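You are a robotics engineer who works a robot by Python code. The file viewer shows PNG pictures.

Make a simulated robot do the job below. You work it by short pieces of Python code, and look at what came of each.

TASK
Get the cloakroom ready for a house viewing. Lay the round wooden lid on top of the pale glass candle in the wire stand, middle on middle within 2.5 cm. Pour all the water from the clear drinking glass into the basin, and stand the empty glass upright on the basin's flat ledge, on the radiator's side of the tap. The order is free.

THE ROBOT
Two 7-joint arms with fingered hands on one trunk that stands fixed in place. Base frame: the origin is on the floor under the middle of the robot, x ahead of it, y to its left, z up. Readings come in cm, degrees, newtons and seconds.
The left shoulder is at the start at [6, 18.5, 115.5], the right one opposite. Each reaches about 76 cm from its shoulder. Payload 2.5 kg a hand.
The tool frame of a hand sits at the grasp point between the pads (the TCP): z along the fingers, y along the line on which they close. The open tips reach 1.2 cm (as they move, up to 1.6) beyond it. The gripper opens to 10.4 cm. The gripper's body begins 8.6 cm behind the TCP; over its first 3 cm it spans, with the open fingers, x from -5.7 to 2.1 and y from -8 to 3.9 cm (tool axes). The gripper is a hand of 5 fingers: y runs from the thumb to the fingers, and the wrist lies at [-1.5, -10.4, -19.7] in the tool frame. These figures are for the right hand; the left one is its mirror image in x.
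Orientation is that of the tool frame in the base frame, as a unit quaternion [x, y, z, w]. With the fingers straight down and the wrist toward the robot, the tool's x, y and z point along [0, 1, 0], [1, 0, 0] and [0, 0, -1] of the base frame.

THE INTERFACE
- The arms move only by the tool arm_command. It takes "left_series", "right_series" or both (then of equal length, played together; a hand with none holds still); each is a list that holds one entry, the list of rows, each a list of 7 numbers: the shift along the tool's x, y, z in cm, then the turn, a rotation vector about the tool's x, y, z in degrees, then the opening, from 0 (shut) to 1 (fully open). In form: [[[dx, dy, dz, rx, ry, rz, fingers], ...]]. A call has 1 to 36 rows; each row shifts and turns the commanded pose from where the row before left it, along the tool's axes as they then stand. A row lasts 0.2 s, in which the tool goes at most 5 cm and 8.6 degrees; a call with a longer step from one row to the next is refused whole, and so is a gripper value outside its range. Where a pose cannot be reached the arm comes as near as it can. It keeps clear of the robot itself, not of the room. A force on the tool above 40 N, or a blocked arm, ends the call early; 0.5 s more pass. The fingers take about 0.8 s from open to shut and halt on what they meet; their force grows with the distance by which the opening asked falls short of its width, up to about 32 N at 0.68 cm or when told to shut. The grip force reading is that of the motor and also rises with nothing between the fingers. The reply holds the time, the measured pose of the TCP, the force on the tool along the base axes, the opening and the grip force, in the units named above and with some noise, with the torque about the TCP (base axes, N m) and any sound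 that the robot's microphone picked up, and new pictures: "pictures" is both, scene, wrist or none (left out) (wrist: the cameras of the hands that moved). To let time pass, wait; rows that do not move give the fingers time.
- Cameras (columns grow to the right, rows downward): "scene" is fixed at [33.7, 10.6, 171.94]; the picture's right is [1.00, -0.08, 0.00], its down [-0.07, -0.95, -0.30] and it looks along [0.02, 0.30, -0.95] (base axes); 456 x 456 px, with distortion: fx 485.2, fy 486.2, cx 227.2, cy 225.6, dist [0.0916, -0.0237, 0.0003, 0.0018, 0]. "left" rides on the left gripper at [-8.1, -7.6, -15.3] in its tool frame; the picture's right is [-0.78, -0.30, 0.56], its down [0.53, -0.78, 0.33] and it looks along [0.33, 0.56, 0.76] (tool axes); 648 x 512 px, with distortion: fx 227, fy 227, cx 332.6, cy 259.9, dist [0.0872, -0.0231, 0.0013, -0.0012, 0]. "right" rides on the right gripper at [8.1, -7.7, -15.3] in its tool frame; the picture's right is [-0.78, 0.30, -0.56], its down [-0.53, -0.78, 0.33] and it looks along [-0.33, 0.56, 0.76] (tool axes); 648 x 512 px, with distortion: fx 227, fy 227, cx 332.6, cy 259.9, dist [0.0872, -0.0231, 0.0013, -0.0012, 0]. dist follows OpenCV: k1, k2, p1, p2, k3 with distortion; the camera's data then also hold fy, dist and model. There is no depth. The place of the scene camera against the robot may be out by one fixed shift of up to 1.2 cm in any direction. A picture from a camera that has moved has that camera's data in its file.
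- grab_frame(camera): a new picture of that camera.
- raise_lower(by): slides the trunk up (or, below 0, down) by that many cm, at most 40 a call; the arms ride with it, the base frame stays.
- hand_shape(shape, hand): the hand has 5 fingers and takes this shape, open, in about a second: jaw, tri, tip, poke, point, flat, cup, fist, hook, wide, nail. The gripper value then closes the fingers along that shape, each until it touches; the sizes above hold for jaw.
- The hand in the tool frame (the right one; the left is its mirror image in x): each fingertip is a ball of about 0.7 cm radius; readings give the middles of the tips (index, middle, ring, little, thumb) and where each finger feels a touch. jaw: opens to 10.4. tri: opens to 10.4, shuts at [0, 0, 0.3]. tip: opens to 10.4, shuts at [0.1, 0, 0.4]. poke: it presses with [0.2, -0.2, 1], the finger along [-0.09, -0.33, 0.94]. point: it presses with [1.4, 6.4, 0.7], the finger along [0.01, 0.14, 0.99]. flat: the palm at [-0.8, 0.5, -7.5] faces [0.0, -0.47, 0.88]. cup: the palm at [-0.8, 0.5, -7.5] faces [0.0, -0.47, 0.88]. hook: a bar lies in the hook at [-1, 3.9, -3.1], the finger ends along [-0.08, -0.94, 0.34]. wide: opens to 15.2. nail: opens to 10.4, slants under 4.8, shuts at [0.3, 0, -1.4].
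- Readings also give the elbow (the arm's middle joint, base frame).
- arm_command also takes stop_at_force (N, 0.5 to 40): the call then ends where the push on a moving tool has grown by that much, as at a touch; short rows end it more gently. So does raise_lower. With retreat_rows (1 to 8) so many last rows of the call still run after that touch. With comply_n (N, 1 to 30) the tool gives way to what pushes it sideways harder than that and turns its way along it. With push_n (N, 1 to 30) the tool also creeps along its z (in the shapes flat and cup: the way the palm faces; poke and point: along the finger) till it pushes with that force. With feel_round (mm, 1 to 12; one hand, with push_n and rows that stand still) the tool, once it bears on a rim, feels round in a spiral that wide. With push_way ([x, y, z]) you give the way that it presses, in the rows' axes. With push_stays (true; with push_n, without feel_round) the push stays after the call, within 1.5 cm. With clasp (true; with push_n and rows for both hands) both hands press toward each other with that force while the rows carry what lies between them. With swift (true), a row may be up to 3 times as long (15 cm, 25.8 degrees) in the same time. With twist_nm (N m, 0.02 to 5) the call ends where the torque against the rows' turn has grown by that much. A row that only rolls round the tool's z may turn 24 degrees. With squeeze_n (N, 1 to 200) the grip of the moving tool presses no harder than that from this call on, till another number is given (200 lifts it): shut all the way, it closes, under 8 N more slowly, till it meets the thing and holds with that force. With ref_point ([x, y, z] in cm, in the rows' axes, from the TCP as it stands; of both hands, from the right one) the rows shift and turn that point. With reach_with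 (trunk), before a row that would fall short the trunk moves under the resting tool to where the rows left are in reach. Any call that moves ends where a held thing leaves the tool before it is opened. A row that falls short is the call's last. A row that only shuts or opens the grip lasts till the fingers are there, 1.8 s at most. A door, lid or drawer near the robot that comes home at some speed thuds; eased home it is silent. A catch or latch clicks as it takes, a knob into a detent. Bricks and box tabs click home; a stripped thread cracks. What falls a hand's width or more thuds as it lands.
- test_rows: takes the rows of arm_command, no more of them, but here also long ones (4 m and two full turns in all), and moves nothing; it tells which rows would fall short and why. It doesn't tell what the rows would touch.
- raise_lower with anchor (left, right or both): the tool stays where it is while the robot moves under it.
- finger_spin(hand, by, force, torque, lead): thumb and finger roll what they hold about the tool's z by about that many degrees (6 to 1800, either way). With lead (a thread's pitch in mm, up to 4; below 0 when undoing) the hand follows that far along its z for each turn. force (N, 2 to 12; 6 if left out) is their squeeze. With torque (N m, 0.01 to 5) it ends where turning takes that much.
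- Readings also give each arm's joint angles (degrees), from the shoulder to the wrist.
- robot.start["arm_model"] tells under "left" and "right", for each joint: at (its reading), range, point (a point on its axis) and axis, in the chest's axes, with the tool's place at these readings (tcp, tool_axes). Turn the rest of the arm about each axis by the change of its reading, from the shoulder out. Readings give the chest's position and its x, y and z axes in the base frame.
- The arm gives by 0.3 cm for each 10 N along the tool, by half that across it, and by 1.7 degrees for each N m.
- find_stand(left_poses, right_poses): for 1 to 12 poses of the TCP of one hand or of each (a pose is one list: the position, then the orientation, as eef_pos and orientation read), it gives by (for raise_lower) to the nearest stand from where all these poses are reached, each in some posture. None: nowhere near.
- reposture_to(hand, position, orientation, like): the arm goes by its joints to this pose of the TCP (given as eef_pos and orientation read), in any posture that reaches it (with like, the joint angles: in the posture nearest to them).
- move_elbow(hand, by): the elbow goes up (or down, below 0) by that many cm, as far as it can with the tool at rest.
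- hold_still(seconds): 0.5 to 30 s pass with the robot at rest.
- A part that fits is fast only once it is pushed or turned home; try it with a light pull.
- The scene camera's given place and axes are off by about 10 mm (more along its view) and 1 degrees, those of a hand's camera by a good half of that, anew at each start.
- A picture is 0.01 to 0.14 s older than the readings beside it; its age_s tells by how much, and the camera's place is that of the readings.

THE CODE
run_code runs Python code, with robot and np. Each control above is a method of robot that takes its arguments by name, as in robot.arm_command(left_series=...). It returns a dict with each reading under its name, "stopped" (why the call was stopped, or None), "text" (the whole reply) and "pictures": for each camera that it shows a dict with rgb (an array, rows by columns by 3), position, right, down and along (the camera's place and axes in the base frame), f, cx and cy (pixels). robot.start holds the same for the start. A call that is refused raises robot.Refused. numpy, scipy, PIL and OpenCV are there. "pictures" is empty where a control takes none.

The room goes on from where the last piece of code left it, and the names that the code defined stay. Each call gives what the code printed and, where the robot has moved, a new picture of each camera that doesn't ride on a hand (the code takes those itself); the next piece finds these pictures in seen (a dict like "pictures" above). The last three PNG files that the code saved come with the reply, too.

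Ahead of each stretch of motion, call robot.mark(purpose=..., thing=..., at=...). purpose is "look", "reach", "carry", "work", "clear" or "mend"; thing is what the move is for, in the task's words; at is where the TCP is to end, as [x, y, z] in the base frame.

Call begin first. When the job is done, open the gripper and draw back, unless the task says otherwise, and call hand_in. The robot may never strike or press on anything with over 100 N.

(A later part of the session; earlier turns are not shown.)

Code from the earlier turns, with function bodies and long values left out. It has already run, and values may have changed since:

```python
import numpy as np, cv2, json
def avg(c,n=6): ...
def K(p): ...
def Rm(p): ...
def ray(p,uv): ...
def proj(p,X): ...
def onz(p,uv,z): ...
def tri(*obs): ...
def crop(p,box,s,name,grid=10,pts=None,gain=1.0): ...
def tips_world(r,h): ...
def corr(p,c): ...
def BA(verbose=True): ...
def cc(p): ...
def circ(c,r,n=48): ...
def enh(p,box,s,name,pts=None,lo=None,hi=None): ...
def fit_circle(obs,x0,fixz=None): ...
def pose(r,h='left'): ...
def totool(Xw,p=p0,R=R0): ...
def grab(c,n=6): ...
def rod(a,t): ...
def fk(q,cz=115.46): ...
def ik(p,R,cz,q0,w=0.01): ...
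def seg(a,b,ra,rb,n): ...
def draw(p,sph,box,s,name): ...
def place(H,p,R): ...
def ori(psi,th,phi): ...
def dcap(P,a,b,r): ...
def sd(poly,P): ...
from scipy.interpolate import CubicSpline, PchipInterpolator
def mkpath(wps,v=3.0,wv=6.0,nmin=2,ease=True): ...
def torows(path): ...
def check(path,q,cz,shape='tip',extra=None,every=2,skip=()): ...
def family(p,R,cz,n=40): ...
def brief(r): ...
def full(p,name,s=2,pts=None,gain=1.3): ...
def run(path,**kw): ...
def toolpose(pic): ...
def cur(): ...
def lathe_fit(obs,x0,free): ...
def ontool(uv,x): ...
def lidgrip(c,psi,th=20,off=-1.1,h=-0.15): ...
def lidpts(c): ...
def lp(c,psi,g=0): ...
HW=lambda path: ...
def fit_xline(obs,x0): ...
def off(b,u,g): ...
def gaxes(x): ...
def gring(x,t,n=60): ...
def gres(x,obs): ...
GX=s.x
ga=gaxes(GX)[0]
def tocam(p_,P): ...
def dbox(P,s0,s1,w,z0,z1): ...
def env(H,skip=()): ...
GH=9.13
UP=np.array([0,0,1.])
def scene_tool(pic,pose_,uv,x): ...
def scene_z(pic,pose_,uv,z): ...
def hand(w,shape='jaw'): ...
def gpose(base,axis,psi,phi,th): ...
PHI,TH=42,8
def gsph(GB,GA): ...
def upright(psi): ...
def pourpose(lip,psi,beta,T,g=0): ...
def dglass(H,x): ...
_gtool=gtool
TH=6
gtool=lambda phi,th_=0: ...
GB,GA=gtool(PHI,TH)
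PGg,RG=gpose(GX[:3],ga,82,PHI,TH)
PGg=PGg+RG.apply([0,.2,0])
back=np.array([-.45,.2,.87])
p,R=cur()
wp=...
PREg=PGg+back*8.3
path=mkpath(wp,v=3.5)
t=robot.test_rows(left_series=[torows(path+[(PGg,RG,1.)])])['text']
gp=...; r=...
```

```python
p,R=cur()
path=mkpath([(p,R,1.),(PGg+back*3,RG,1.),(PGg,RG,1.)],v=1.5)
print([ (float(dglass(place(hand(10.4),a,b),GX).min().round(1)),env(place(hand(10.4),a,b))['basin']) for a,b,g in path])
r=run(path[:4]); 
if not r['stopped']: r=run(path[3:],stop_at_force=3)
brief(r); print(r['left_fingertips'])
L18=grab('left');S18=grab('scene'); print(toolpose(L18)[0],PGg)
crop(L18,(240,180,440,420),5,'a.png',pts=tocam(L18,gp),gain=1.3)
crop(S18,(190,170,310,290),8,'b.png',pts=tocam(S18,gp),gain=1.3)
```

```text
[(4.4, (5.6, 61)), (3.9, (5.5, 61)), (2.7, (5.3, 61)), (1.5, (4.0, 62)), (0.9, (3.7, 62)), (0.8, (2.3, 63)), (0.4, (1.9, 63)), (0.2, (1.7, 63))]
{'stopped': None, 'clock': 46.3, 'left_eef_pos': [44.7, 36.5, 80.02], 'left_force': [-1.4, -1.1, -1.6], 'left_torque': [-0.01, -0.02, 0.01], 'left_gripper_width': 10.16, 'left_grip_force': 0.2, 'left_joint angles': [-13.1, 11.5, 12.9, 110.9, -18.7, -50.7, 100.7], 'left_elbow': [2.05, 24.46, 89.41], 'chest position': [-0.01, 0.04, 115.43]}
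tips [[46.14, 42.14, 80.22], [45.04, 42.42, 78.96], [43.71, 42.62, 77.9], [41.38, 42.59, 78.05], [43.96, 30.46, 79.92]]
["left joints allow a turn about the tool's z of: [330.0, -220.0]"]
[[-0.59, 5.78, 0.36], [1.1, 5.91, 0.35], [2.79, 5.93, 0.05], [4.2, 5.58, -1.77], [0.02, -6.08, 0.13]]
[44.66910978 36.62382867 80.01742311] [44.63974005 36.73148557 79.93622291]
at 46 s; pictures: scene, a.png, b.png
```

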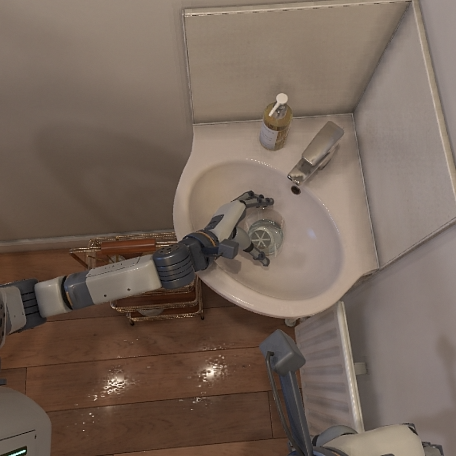

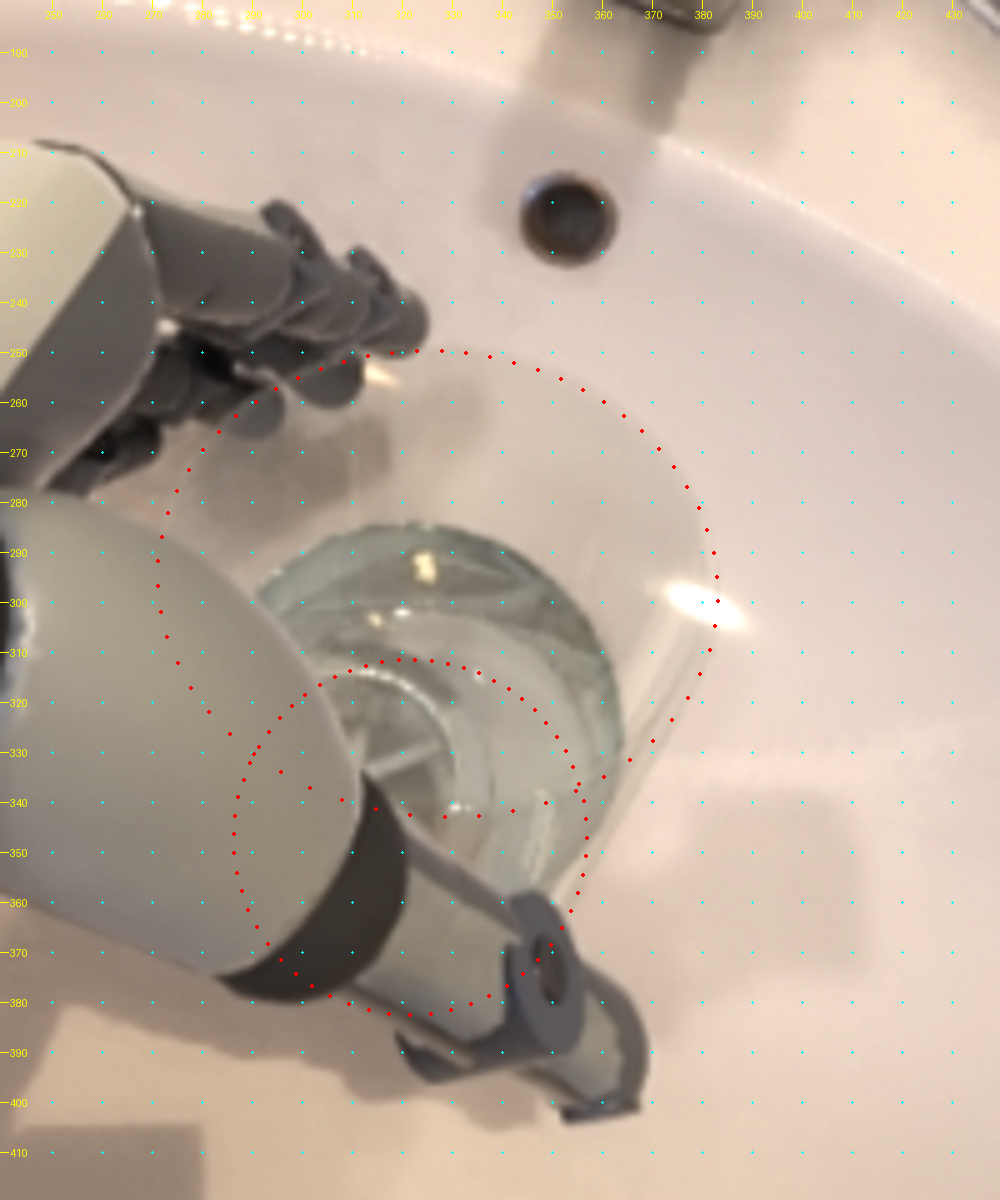

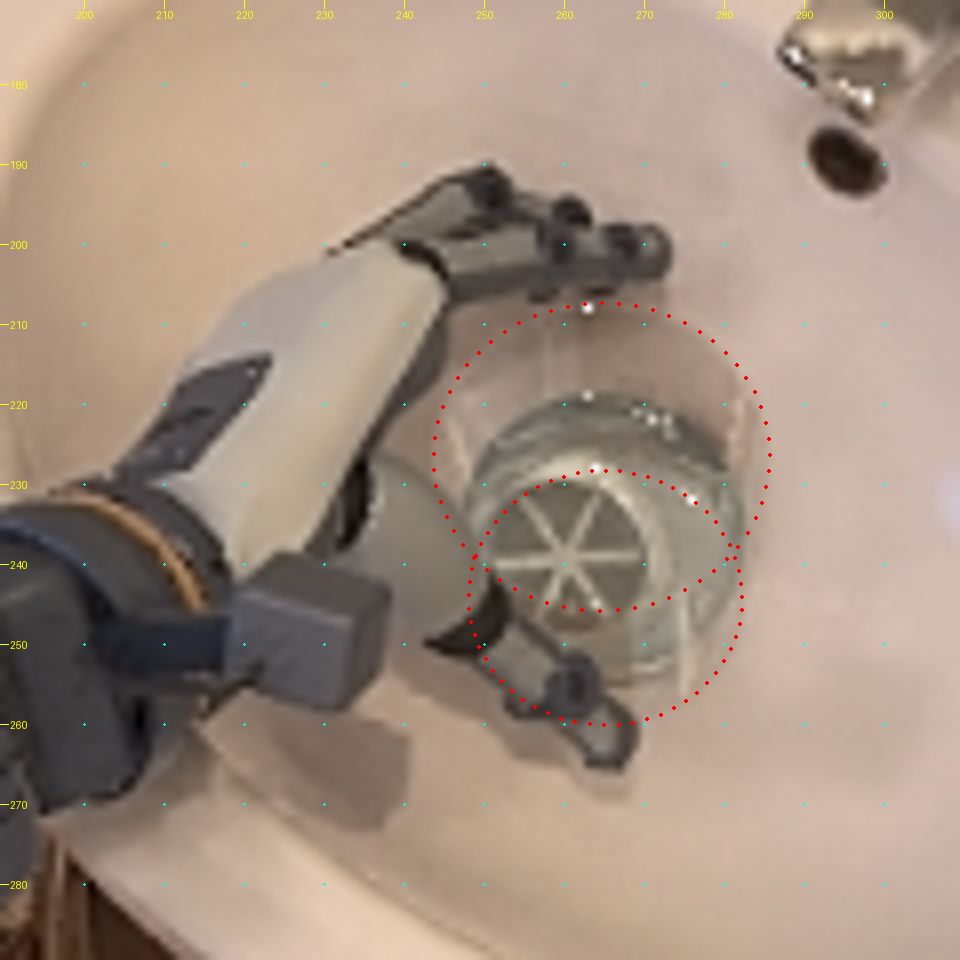

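```python
r=robot.arm_command(left_series=[[[0,0,0,0,0,0,0.],[0,0,0,0,0,0,0.]]],squeeze_n=20); brief(r); print(r['left_fingertips'])
L19=grab('left');S19=grab('scene'); print(toolpose(L19)[0])
crop(L19,(240,180,440,420),5,'a.png',pts=tocam(L19,gp),gain=1.3)
crop(S19,(190,170,310,290),8,'b.png',pts=tocam(S19,gp),gain=1.3)
```

```text
{'stopped': None, 'clock': 48.0, 'left_eef_pos': [44.69, 36.46, 80.06], 'left_force': [-0.5, 0.6, 0.1], 'left_torque': [-0.01, 0.01, -0.06], 'left_gripper_width': 7.08, 'left_grip_force': 20.4, 'left_joint angles': [-13.1, 11.5, 12.9, 111.0, -18.5, -50.8, 100.7], 'left_elbow': [2.05, 24.46, 89.41], 'chest position': [-0.02, 0.03, 115.43]}
tips [[45.87, 40.54, 80.27], [44.78, 40.73, 78.99], [43.51, 40.46, 78.08], [41.59, 41.19, 77.74], [44.3, 32.1, 79.92]]
['left_mean force: [0.16, 0.23, 0.0]', 'left_touch: [[-0.74, 4.12, -1.8], [1.1, 3.67, 0.35], -, -, [-0.04, -3.97, 0.31]]', "left joints allow a turn about the tool's z of: [330.0, -220.0]"]
[[-0.56, 4.2, 0.32], [1.13, 4.24, 0.34], [2.63, 3.8, 0.03], [4.21, 4.26, -1.24], [-0.04, -4.37, 0.25]]
[44.65496832 36.57611337 80.06280961]
at 48 s; pictures: scene, a.png, b.png
```

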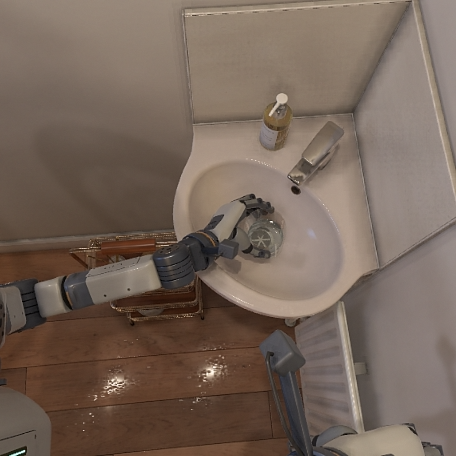

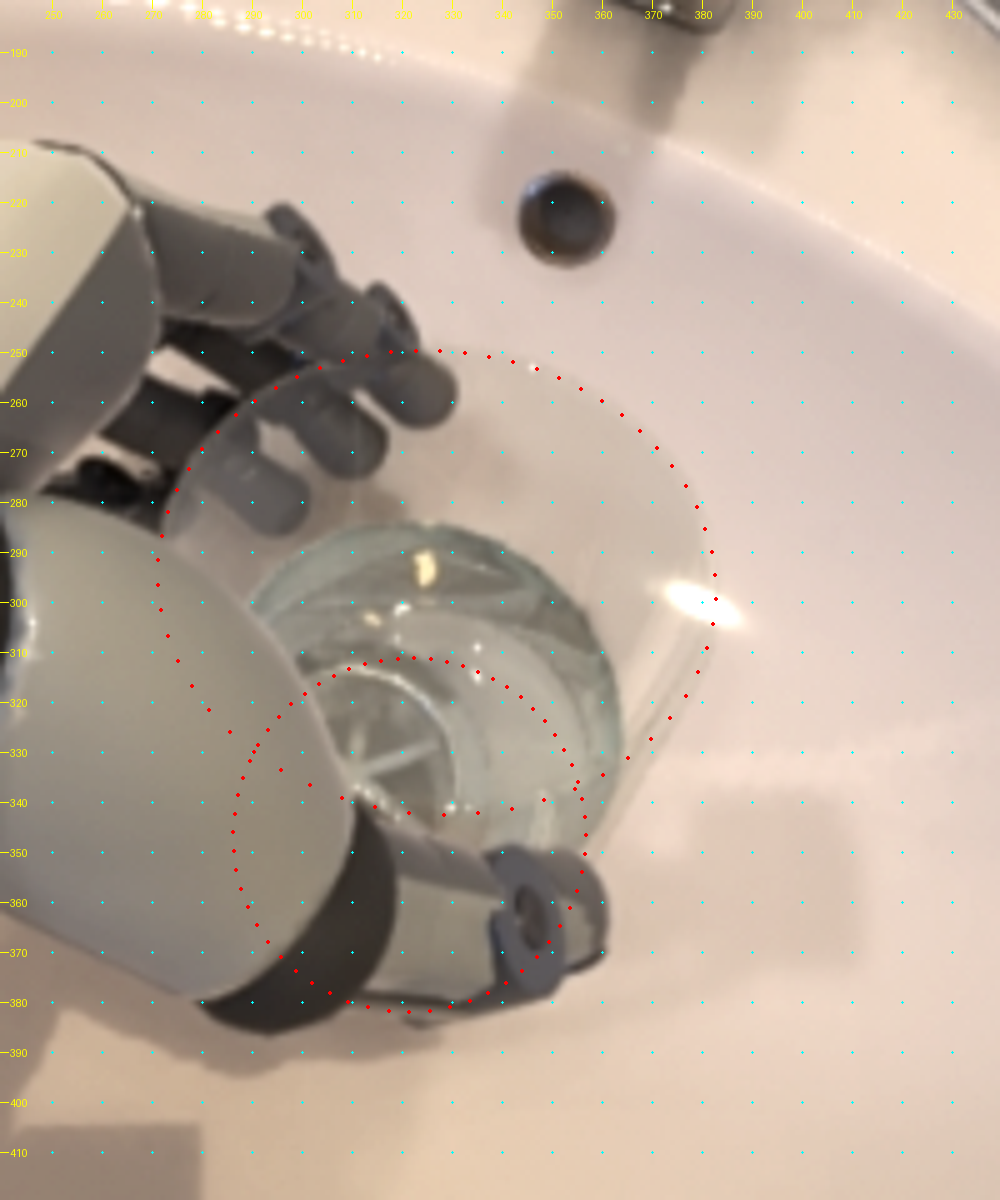

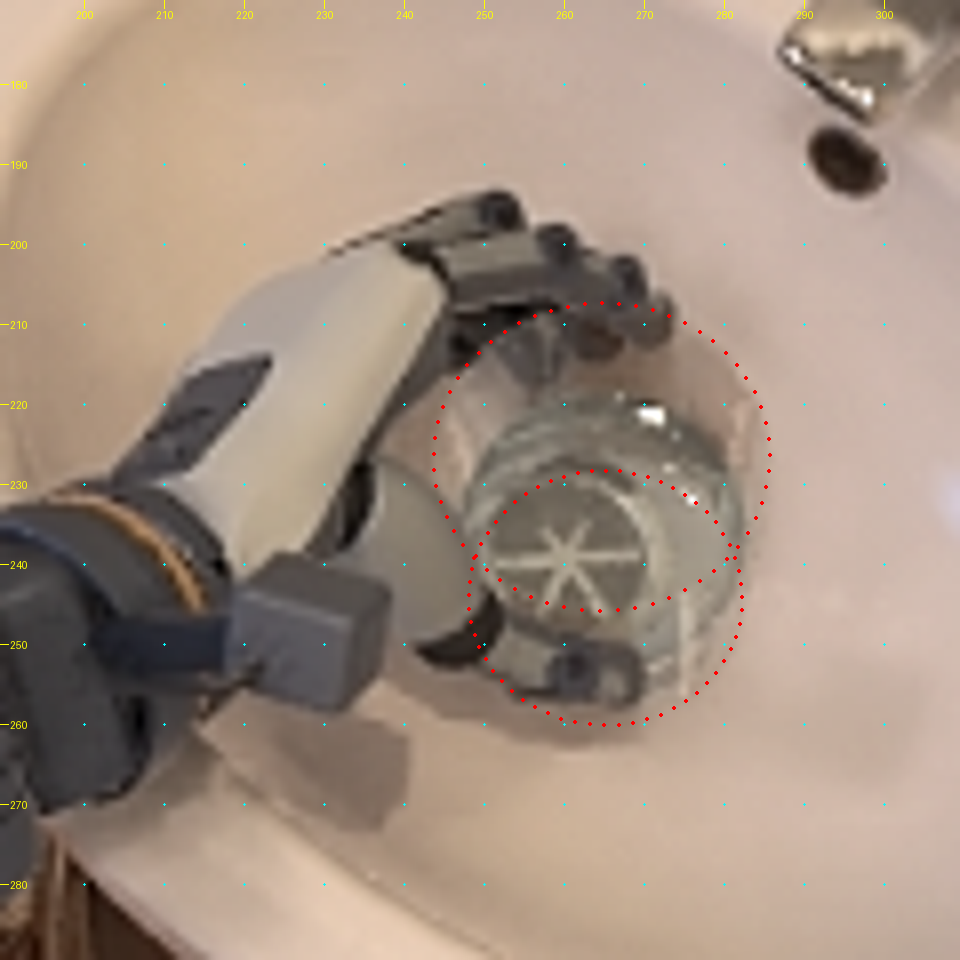

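```python
p,R=toolpose(L19)
GB=R.inv().apply(GX[:3]-p); GA=R.inv().apply(ga); GS=gsph(GB,GA); print(GB,GA,gtool(PHI,TH))
def gup(base,psi,g=0):
    U=upright(psi); return (np.array(base,float)-U.apply(GB),U,g)
def gx(p_,R_,GB_=None,GA_=None):
    a=R_.apply(GA if GA_ is None else GA_); return np.r_[p_+R_.apply(GB if GB_ is None else GB_),a[0]/a[2],a[1]/a[2],GX[5:]]
robot.mark(purpose='carry',thing='clear drinking glass',at=[42.0,38.0,86.0])
path=mkpath([(p,R,0),(p+[-.1,.1,1.5],R,0),gup((43.8,37,78),80)],v=1.2,wv=3)
r=run(path); brief(r); print(r['left_fingertips'])
L20=grab('left');S20=grab('scene'); p20,R20=toolpose(L20); g20=gx(p20,R20); print(g20)
gp=np.vstack([gring(g20,1),gring(g20,0)])
crop(L20,(240,220,420,400),6,'a.png',pts=tocam(L20,gp),gain=1.3)
crop(S20,(190,160,310,280),8,'b.png',pts=tocam(S20,gp),gain=1.3)
```

```text
[ 4.92747181 -0.76241833  5.00236323] [-0.6671776   0.10299708 -0.73774363] (array([ 4.79745893, -0.72438225,  4.95449878]), array([-0.66546504,  0.10452846, -0.7390738 ]))
{'stopped': None, 'clock': 49.6, 'left_eef_pos': [44.0, 37.11, 84.85], 'left_force': [0.5, 0.8, -2.7], 'left_torque': [0.0, 0.01, -0.01], 'left_gripper_width': 7.02, 'left_grip_force': 19.8, 'left_joint angles': [-11.1, 17.0, 11.5, 120.3, -16.5, -65.4, 92.8], 'left_elbow': [3.08, 26.91, 89.72], 'chest position': [0.02, 0.05, 115.44]}
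tips [[45.38, 41.06, 85.32], [44.16, 41.47, 84.26], [42.62, 41.28, 83.35], [40.88, 41.95, 83.34], [43.38, 32.99, 84.13]]
['left_touch: [[-0.54, 3.77, 0.31], [1.08, 3.64, 0.25], [2.55, 3.16, 0.1], -, [0.01, -3.89, 0.3]]', "left joints allow a turn about the tool's z of: [340.0, -230.0]"]
[[-0.53, 4.16, 0.4], [1.13, 4.24, 0.34], [2.81, 3.7, -0.02], [4.2, 4.05, -1.21], [0.12, -4.22, 0.3]]
[4.38308499e+01 3.70524354e+01 7.77723014e+01 3.06694974e-03
 1.85738954e-03 9.13263579e+00 3.92761339e+00 3.48891103e+00]
at 50 s; pictures: scene, a.png, b.png
```

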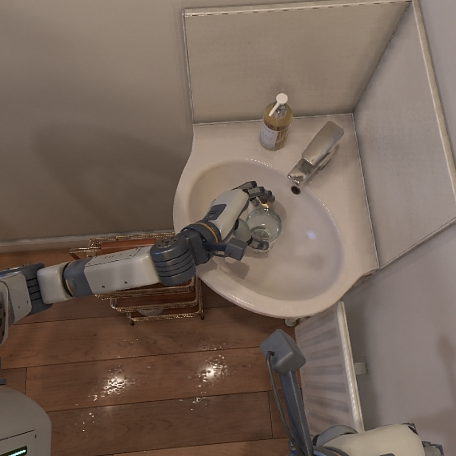

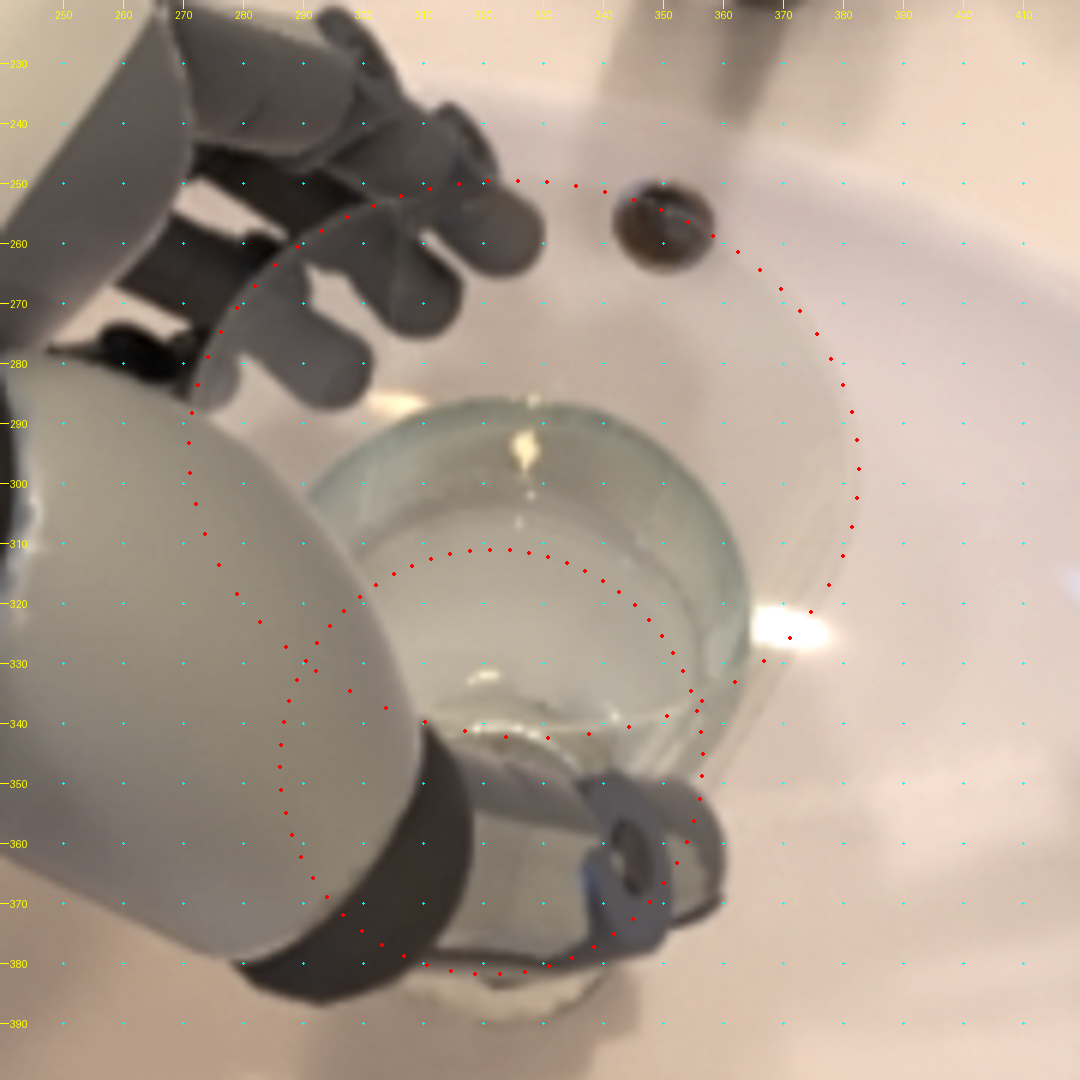

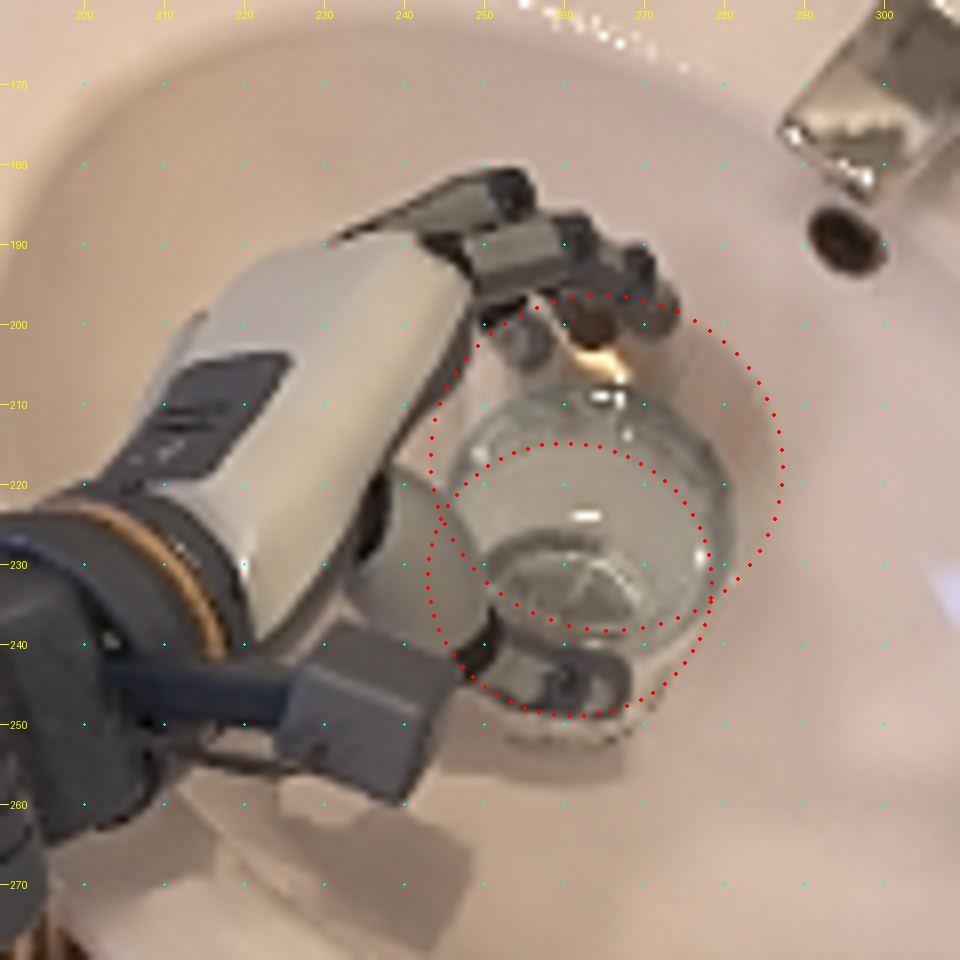

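```python
BETA=15
Ts=[0,45,90,122]; PS=[80,62,48,40]
u0=upright(80); 
l0=p20+R20.apply(GB+GA*GH)+3.93*np.array([np.cos(np.radians(80-90-BETA)),np.sin(np.radians(80-90-BETA)),0])
LIPS=[l0,(43.2,36.8,85.3),(42.3,37.2,85.3),(42.0,36.6,86.8)]
fl=PchipInterpolator(Ts,np.array(LIPS,float)); fpsi=PchipInterpolator(Ts,PS)
Tl=[0,2,6,12,18,24,30,36,41,45]+list(np.arange(48.5,94,3.5))+[98,103,108,113,117,120,122]
pour=[pourpose(fl(T),float(fpsi(T)),BETA,T) for T in Tl]; pour[0]=(p20,R20,0)
print(len(pour),np.abs(np.array(torows(pour))[:,:3]).max(),np.linalg.norm(np.array(torows(pour))[:,3:6],axis=1).max())
HG=lambda path,w=.72:[(a,b,w) for a,b,c in path]
q=check(HG(pour),np.array(r['left_joint angles']),115.5,'jaw',GS,every=2)
print(robot.test_rows(left_series=[torows(pour)])['text'])
```

```text
30 0.6577700532717116 7.765709402182971
0 [44.2 37.  84.8] ik 0.0 [-11  17  12 120 -17 -65  93] elb [ 3. 27. 90.] {'basin': (3.5, 102), 'tap': (2.8, 9)}
2 [43.3 37.5 84.9] ik 0.0 [-11  21  11 121 -13 -69  88] elb [ 3. 28. 90.] {'basin': (3.5, 102), 'tap': (3.0, 9)}
4 [41.8 38.4 85.1] ik 0.0 [-10  27  10 122  -9 -78  79] elb [ 4. 31. 92.] {'basin': (3.5, 91), 'tap': (3.5, 9)}
6 [40.8 39.1 85.6] ik 0.0 [ -7  33   7 123  -7 -86  71] elb [ 5. 33. 93.] {'basin': (3.7, 91), 'tap': (3.9, 9)}
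8 [40.4 39.6 86.1] ik 0.0 [ -3  37   2 122  -7 -92  64] elb [ 7. 35. 94.] {}
10 [40.3 39.7 86.7] ik 0.0 [  0  39  -2 121  -9 -96  59] elb [ 8. 35. 95.] {'tap': (3.7, 6)}
12 [40.4 39.8 87.1] ik 0.0 [  4  41  -7 120 -10 -99  54] elb [ 9. 36. 95.] {'tap': (3.5, 6)}
14 [40.5 39.8 87.6] ik 0.0 [   8   42  -12  118  -13 -102   50] elb [11. 36. 95.] {'tap': (3.3, 8)}
16 [40.7 39.7 88. ] ik 0.0 [  11   42  -18  116  -16 -104   46] elb [12. 36. 96.] {'tap': (3.2, 8)}
18 [40.9 39.5 88.4] ik 0.0 [  14   42  -23  115  -19 -106   41] elb [13. 36. 96.] {'tap': (3.1, 9)}
20 [41.1 39.3 88.7] ik 0.0 [  17   42  -28  113  -23 -108   37] elb [14. 36. 96.] {'tap': (3.1, 9)}
22 [41.3 39.  89. ] ik 0.0 [  19   41  -33  111  -27 -109   33] elb [14. 35. 96.] {'tap': (3.2, 9)}
24 [41.7 38.2 89.7] ik 0.0 [  23   40  -42  107  -34 -110   26] elb [16. 35. 96.] {'basin': (3.7, 72), 'tap': (3.7, 9)}
26 [41.9 37.3 90.4] ik 0.0 [  25   39  -48  104  -40 -111   20] elb [16. 34. 96.] {'basin': (2.3, 72)}
28 [42.1 36.7 90.9] ik 0.0 [  26   38  -53  102  -44 -112   16] elb [17. 34. 96.] {'basin': (1.5, 72)}
29 [42.2 36.5 91. ] ik 0.0 [  27   38  -54  101  -45 -112   15] elb [17. 34. 96.] {'basin': (1.3, 72)}
every row is in reach
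left fingertips at the last pose, as now bent (base frame): [[46.2, 37.6, 91.2], [45.8, 37.8, 92.8], [45.1, 37.5, 94.4], [45.5, 36.5, 96.0], [37.9, 35.8, 90.4]]
at 50 s; pictures: scene
```

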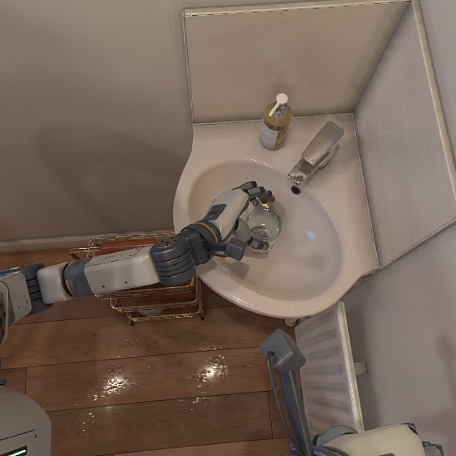

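```python
Ts=[0,45,90,120]; PS=[80,60,42,32]
LIPS=[l0,(43.2,36.8,85.3),(42.5,37.0,85.6),(42.5,35.8,87.8)]
fl=PchipInterpolator(Ts,np.array(LIPS,float)); fpsi=PchipInterpolator(Ts,PS)
Tl=[0,2,6,12,18,24,30,36,41,45]+list(np.arange(48,94,3.0))+[97,102,107,112,116,119,120]
pour=[pourpose(fl(T),float(fpsi(T)),BETA,T) for T in Tl]; pour[0]=(p20,R20,0)
print(len(pour),np.linalg.norm(np.array(torows(pour))[:,3:6],axis=1).max())
q=check(HG(pour),np.array(r['left_joint angles']),115.5,'jaw',GS,every=4)
m=min(min(v[0] for v in env(place(np.vstack([hand(7.5),GS]),a,b)).values()) for a,b,c in pour); print(m)
t=robot.test_rows(left_series=[torows(pour)])['text']; print(t)
if t.startswith('every') and m>2.4:
    robot.mark(purpose='work',thing='water from the clear drinking glass into the basin',at=[float(x) for x in pour[-1][0].round(1)])
    r=run(pour); brief(r)
    if not r['stopped']: r=robot.hold_still(seconds=1.5); brief(r)
    L21=grab('left');S21=grab('scene');R21=grab('right'); p21,Rt21=toolpose(L21); g21=gx(p21,Rt21)
    def rings_tool(p_,R_):
        e1=np.cross(GA,[1.,0,0]); e1/=np.linalg.norm(e1); e2=np.cross(GA,e1); an=np.linspace(0,2*np.pi,48,endpoint=False)
        return R_.apply(np.vstack([GB+GA*h+rr_*(np.outer(np.cos(an),e1)+np.outer(np.sin(an),e2)) for h,rr_ in [(0,3.49),(GH,3.93)]]))+p_
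    crop(L21,(240,200,460,420),5,'a.png',pts=tocam(L21,rings_tool(p21,Rt21)),gain=1.3)
    crop(S21,(180,140,340,320),6,'b.png',gain=1.3)
```

```text
33 6.599083163705886
0 [44.2 37.  84.8] ik 0.0 [-11  17  12 120 -17 -65  93] elb [ 3. 27. 90.] {'basin': (3.5, 102), 'tap': (2.8, 9)}
4 [41.8 38.5 85.1] ik 0.0 [-10  28  11 122  -8 -77  79] elb [ 4. 31. 92.] {'basin': (3.5, 91), 'tap': (3.4, 9)}
8 [40.4 39.7 86.1] ik 0.0 [ -5  38   3 122  -6 -90  63] elb [ 6. 35. 94.] {'tap': (3.8, 9)}
12 [40.5 39.8 87. ] ik 0.0 [  2  42  -5 120  -8 -96  55] elb [ 9. 36. 95.] {'tap': (3.3, 6)}
16 [40.8 39.7 87.9] ik 0.0 [   7   44  -14  119  -12 -100   47] elb [10. 37. 96.] {'tap': (3.1, 9)}
20 [41.2 39.4 88.6] ik 0.0 [  12   44  -23  117  -18 -103   39] elb [12. 37. 97.] {'tap': (3.0, 9)}
24 [41.7 38.9 89.3] ik 0.0 [  16   44  -32  115  -25 -104   32] elb [13. 36. 97.] {'tap': (3.2, 9)}
28 [42.3 37.4 90.6] ik 0.0 [  21   43  -44  112  -36 -106   22] elb [15. 36. 97.] {}
32 [42.6 35.8 92. ] ik 0.0 [  23   42  -52  109  -44 -107   14] elb [15. 35. 96.] {'basin': (3.0, 72)}
2.8
every row is in reach
left fingertips at the last pose, as now bent (base frame): [[46.7, 36.4, 92.3], [46.4, 36.6, 93.8], [45.6, 36.5, 95.4], [45.8, 35.5, 97.1], [38.2, 35.7, 91.4]]
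{'stopped': None, 'clock': 56.4, 'left_eef_pos': [42.48, 35.71, 92.15], 'left_force': [0.6, 0.3, -2.8], 'left_torque': [-0.1, -0.03, 0.0], 'left_gripper_width': 6.69, 'left_grip_force': 20.1, 'left_joint angles': [17.2, 37.3, -43.6, 109.9, -50.4, -102.8, 9.3], 'left_elbow': [14.12, 33.61, 94.56], 'chest position': [0.07, -0.01, 115.26]}
tips [[46.68, 36.29, 92.28], [46.43, 36.54, 93.91], [45.6, 36.42, 95.4], [45.76, 35.5, 97.12], [38.26, 35.72, 91.38]]
['left_touch: [[-0.56, 3.8, 0.32], [1.1, 3.65, 0.28], [2.48, 3.02, 0.15], -, [-0.05, -3.97, 0.3]]', "left joints allow a turn about the tool's z of: [60.0, -120.0]"]
{'stopped': None, 'clock': 57.9, 'left_eef_pos': [42.48, 35.72, 92.14], 'left_force': [-0.5, 0.3, -2.3], 'left_torque': [-0.09, -0.03, -0.01], 'left_gripper_width': 6.75, 'left_grip_force': 20.0, 'left_joint angles': [17.2, 37.4, -43.7, 109.9, -50.3, -102.8, 9.4], 'left_elbow': [14.12, 33.61, 94.56], 'chest position': [0.07, -0.01, 115.26]}
tips [[46.68, 36.3, 92.27], [46.43, 36.55, 93.9], [45.6, 36.43, 95.39], [45.76, 35.51, 97.11], [38.26, 35.73, 91.37]]
['left_mean force: [-0.08, -0.06, -2.81]', 'left_touch: [[-0.63, 3.82, 0.21], [1.04, 3.65, 0.37], [2.41, 3.12, 0.19], -, [-0.01, -3.9, 0.25]]']
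at 58 s; pictures: scene, a.png, b.png
```

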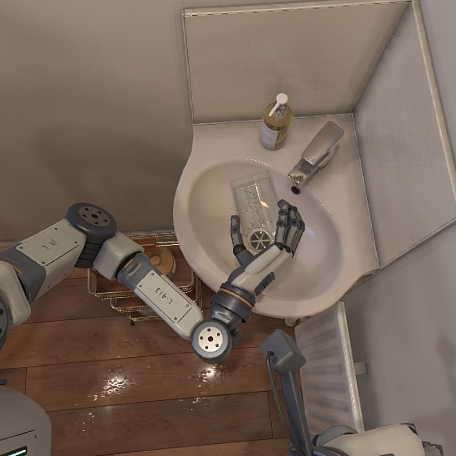

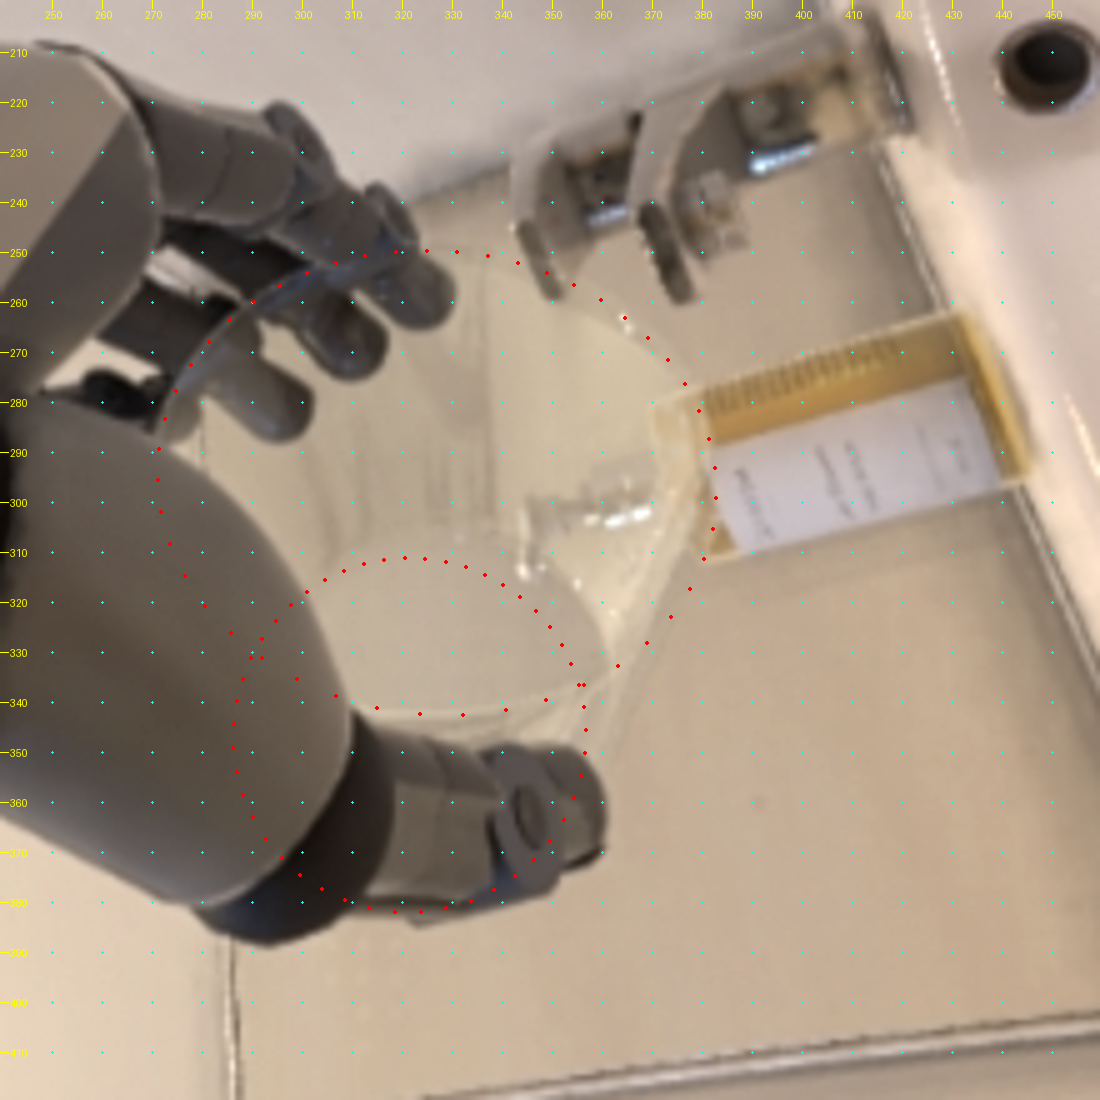

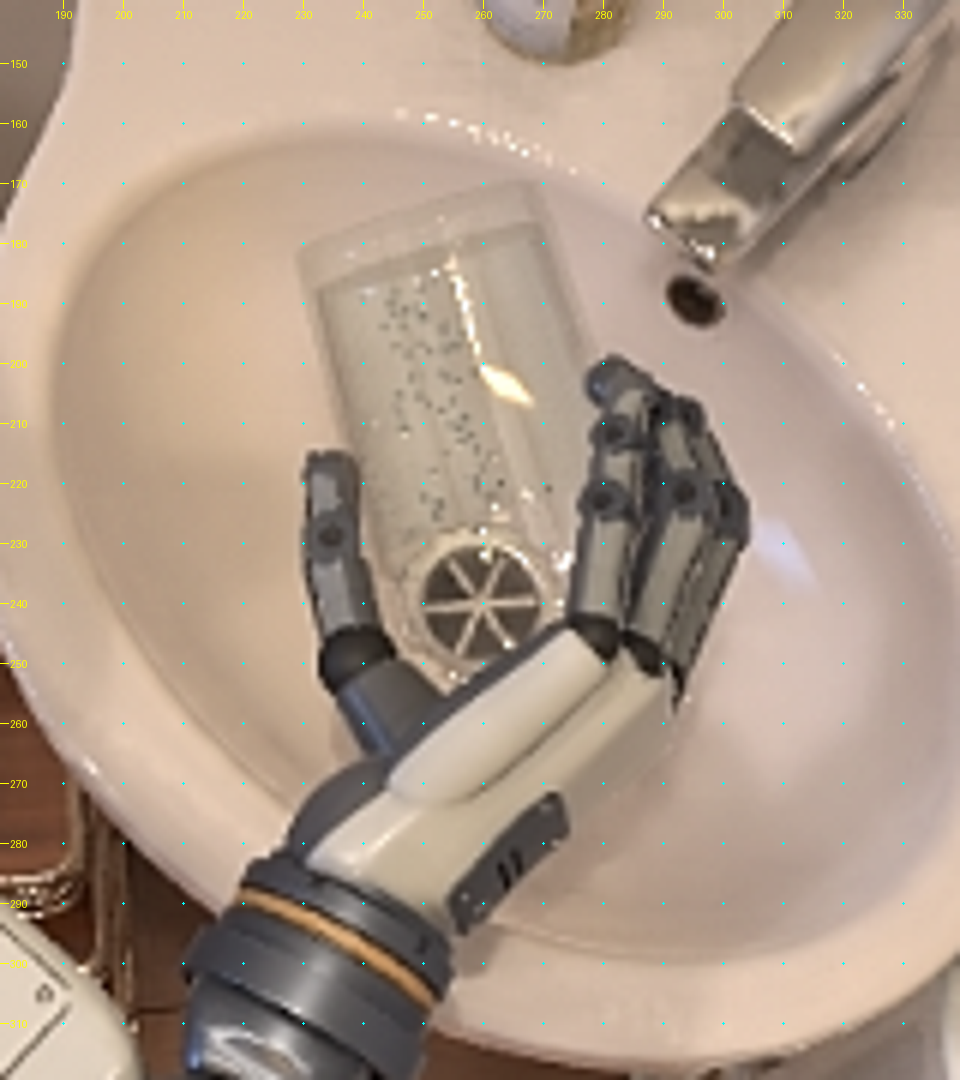

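```python
p,R=cur()
wp=[(p,R,0),pourpose((43,36.5,87.5),48,BETA,88),pourpose((46.5,35,89.5),72,BETA,48),pourpose((54.5,34.5,92.5),95,BETA,14),gup((56.8,36.2,85.3),108)]
path=mkpath(wp,v=3,wv=7.6)
q=check(HG(path),np.array(r['left_joint angles']),115.5,'jaw',GS,every=2)
m=min(min(v[0] for v in env(place(np.vstack([hand(7.5),GS]),a,b)).values()) for a,b,c in path); print(len(path),m)
SPOT=np.array([59.7,40.0,82.05])
t=robot.test_rows(left_series=[torows(path+[gup(SPOT+[0,0,1],112),gup(SPOT-[0,0,.5],112),gup(SPOT+[0,0,7],112)])])['text']; print(t)
```

```text
0 [42.6 35.8 92.1] ik 0.0 [  17   37  -44  109  -50 -102   10] elb [14. 34. 95.] {'basin': (3.0, 72)}
2 [42.4 36.1 92. ] ik 0.0 [  17   37  -42  110  -49 -103   11] elb [14. 34. 95.] {'basin': (3.3, 72)}
4 [42.2 37.1 91.6] ik 0.0 [  17   36  -36  111  -43 -104   14] elb [14. 33. 95.] {}
6 [41.9 38.2 91.2] ik 0.0 [  17   35  -27  112  -37 -105   19] elb [14. 33. 94.] {'tap': (3.9, 9)}
8 [41.9 38.4 91. ] ik 0.0 [  17   31  -20  113  -32 -107   24] elb [15. 32. 94.] {'tap': (3.6, 9)}
10 [42.2 38.1 90.9] ik 0.0 [  18   28  -13  113  -29 -108   31] elb [15. 31. 93.] {'tap': (3.5, 9)}
12 [42.7 37.6 90.8] ik 0.0 [  19   23   -6  113  -29 -109   39] elb [16. 29. 93.] {'tap': (3.4, 9)}
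14 [43.5 37.1 90.8] ik 0.0 [  18   19   -2  114  -30 -107   49] elb [16. 27. 92.] {'tap': (3.4, 9)}
16 [45.5 36.2 91. ] ik 0.0 [  20   14    1  112  -32 -104   60] elb [17. 25. 92.] {'tap': (2.9, 9)}
18 [48.7 35.5 91.2] ik 0.0 [ 22   9   1 108 -36 -99  74] elb [18. 23. 92.] {'tap': (2.3, 9)}
20 [52.5 35.5 91.6] ik 0.0 [ 27   6   0  98 -43 -93  91] elb [20. 21. 92.] {'tap': (1.6, 29)}
22 [55.9 36.1 92.2] ik 0.0 [ 33   4   0  87 -47 -89 103] elb [22. 20. 94.] {'basin': (2.7, 92), 'tap': (2.3, 39)}
24 [57.1 36.3 92.4] ik 0.0 [ 35   4   0  82 -49 -88 107] elb [23. 20. 95.] {'wall': (3.5, 118), 'basin': (2.9, 91), 'tap': (2.5, 16)}
25 1.6
every row is in reach
left fingertips at the last pose, as now bent (base frame): [[59.0, 44.3, 96.6], [57.8, 43.9, 95.4], [56.6, 42.9, 94.6], [54.7, 42.6, 94.5], [61.7, 36.3, 95.4]]
at 58 s; pictures: scene
```

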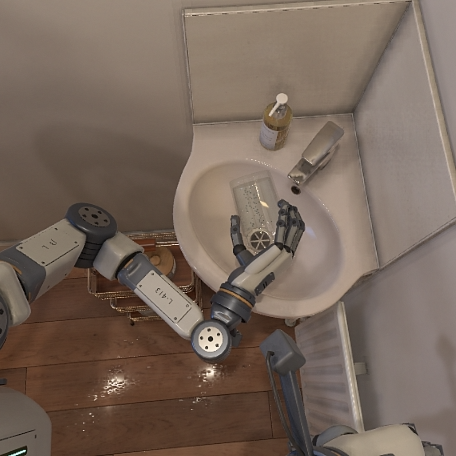

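```python
wp=[(p,R,0),pourpose((43,35.8,87.5),48,BETA,88),pourpose((46.5,33.3,89.5),72,BETA,48),pourpose((54.5,32.5,92.5),95,BETA,14),gup((57.2,35.8,85.0),108)]
path=mkpath(wp,v=3,wv=7.6)
m=min(min(v[0] for v in env(place(np.vstack([hand(7.5),GS]),a,b)).values()) for a,b,c in path); print(len(path),m)
t=robot.test_rows(left_series=[torows(path)])['text']; print(t)
if t.startswith('every') and m>2:
    robot.mark(purpose='carry',thing='empty drinking glass',at=[float(x) for x in gup(SPOT,112)[0].round(1)])
    r=run(path); brief(r); print(r['left_fingertips'])
    L22=grab('left',10);S22=grab('scene',10);R22=grab('right',10); p22,Rt22=toolpose(L22); gp=rings_tool(p22,Rt22)
    crop(L22,(250,225,410,395),7,'a.png',pts=tocam(L22,gp),gain=1.3)
    crop(S22,(280,160,390,270),10,'b.png',pts=tocam(S22,gp),gain=1.3)
    crop(R22,(0,80,160,230),7,'c.png',pts=tocam(R22,gp),gain=1.4)
```

```text
25 2.4
every row is in reach
left fingertips at the last pose, as now bent (base frame): [[56.8, 40.1, 92.6], [55.6, 39.8, 91.4], [54.4, 38.9, 90.6], [52.4, 38.8, 90.5], [58.9, 31.9, 91.4]]
{'stopped': None, 'clock': 63.1, 'left_eef_pos': [57.47, 35.98, 92.13], 'left_force': [0.6, -0.2, -3.1], 'left_torque': [-0.02, 0.04, 0.01], 'left_gripper_width': 6.75, 'left_grip_force': 20.2, 'left_joint angles': [36.5, 11.3, -9.9, 80.9, -39.5, -93.6, 113.7], 'left_elbow': [23.5, 23.27, 95.34], 'chest position': [0.01, -0.04, 115.36]}
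tips [[56.8, 40.13, 92.65], [55.56, 39.9, 91.57], [54.37, 38.96, 90.65], [52.42, 38.79, 90.66], [58.97, 32.02, 91.44]]
['left_touch: [[-0.55, 3.83, 0.28], [1.05, 3.74, 0.33], [2.56, 3.2, 0.14], -, [-0.05, -3.89, 0.26]]', "left joints allow a turn about the tool's z of: [140.0, -120.0]"]
[[-0.53, 4.19, 0.36], [1.13, 4.24, 0.34], [2.76, 3.61, 0.04], [4.2, 4.05, -1.21], [0.01, -4.28, 0.33]]
at 63 s; pictures: scene, a.png, b.png, c.png
```

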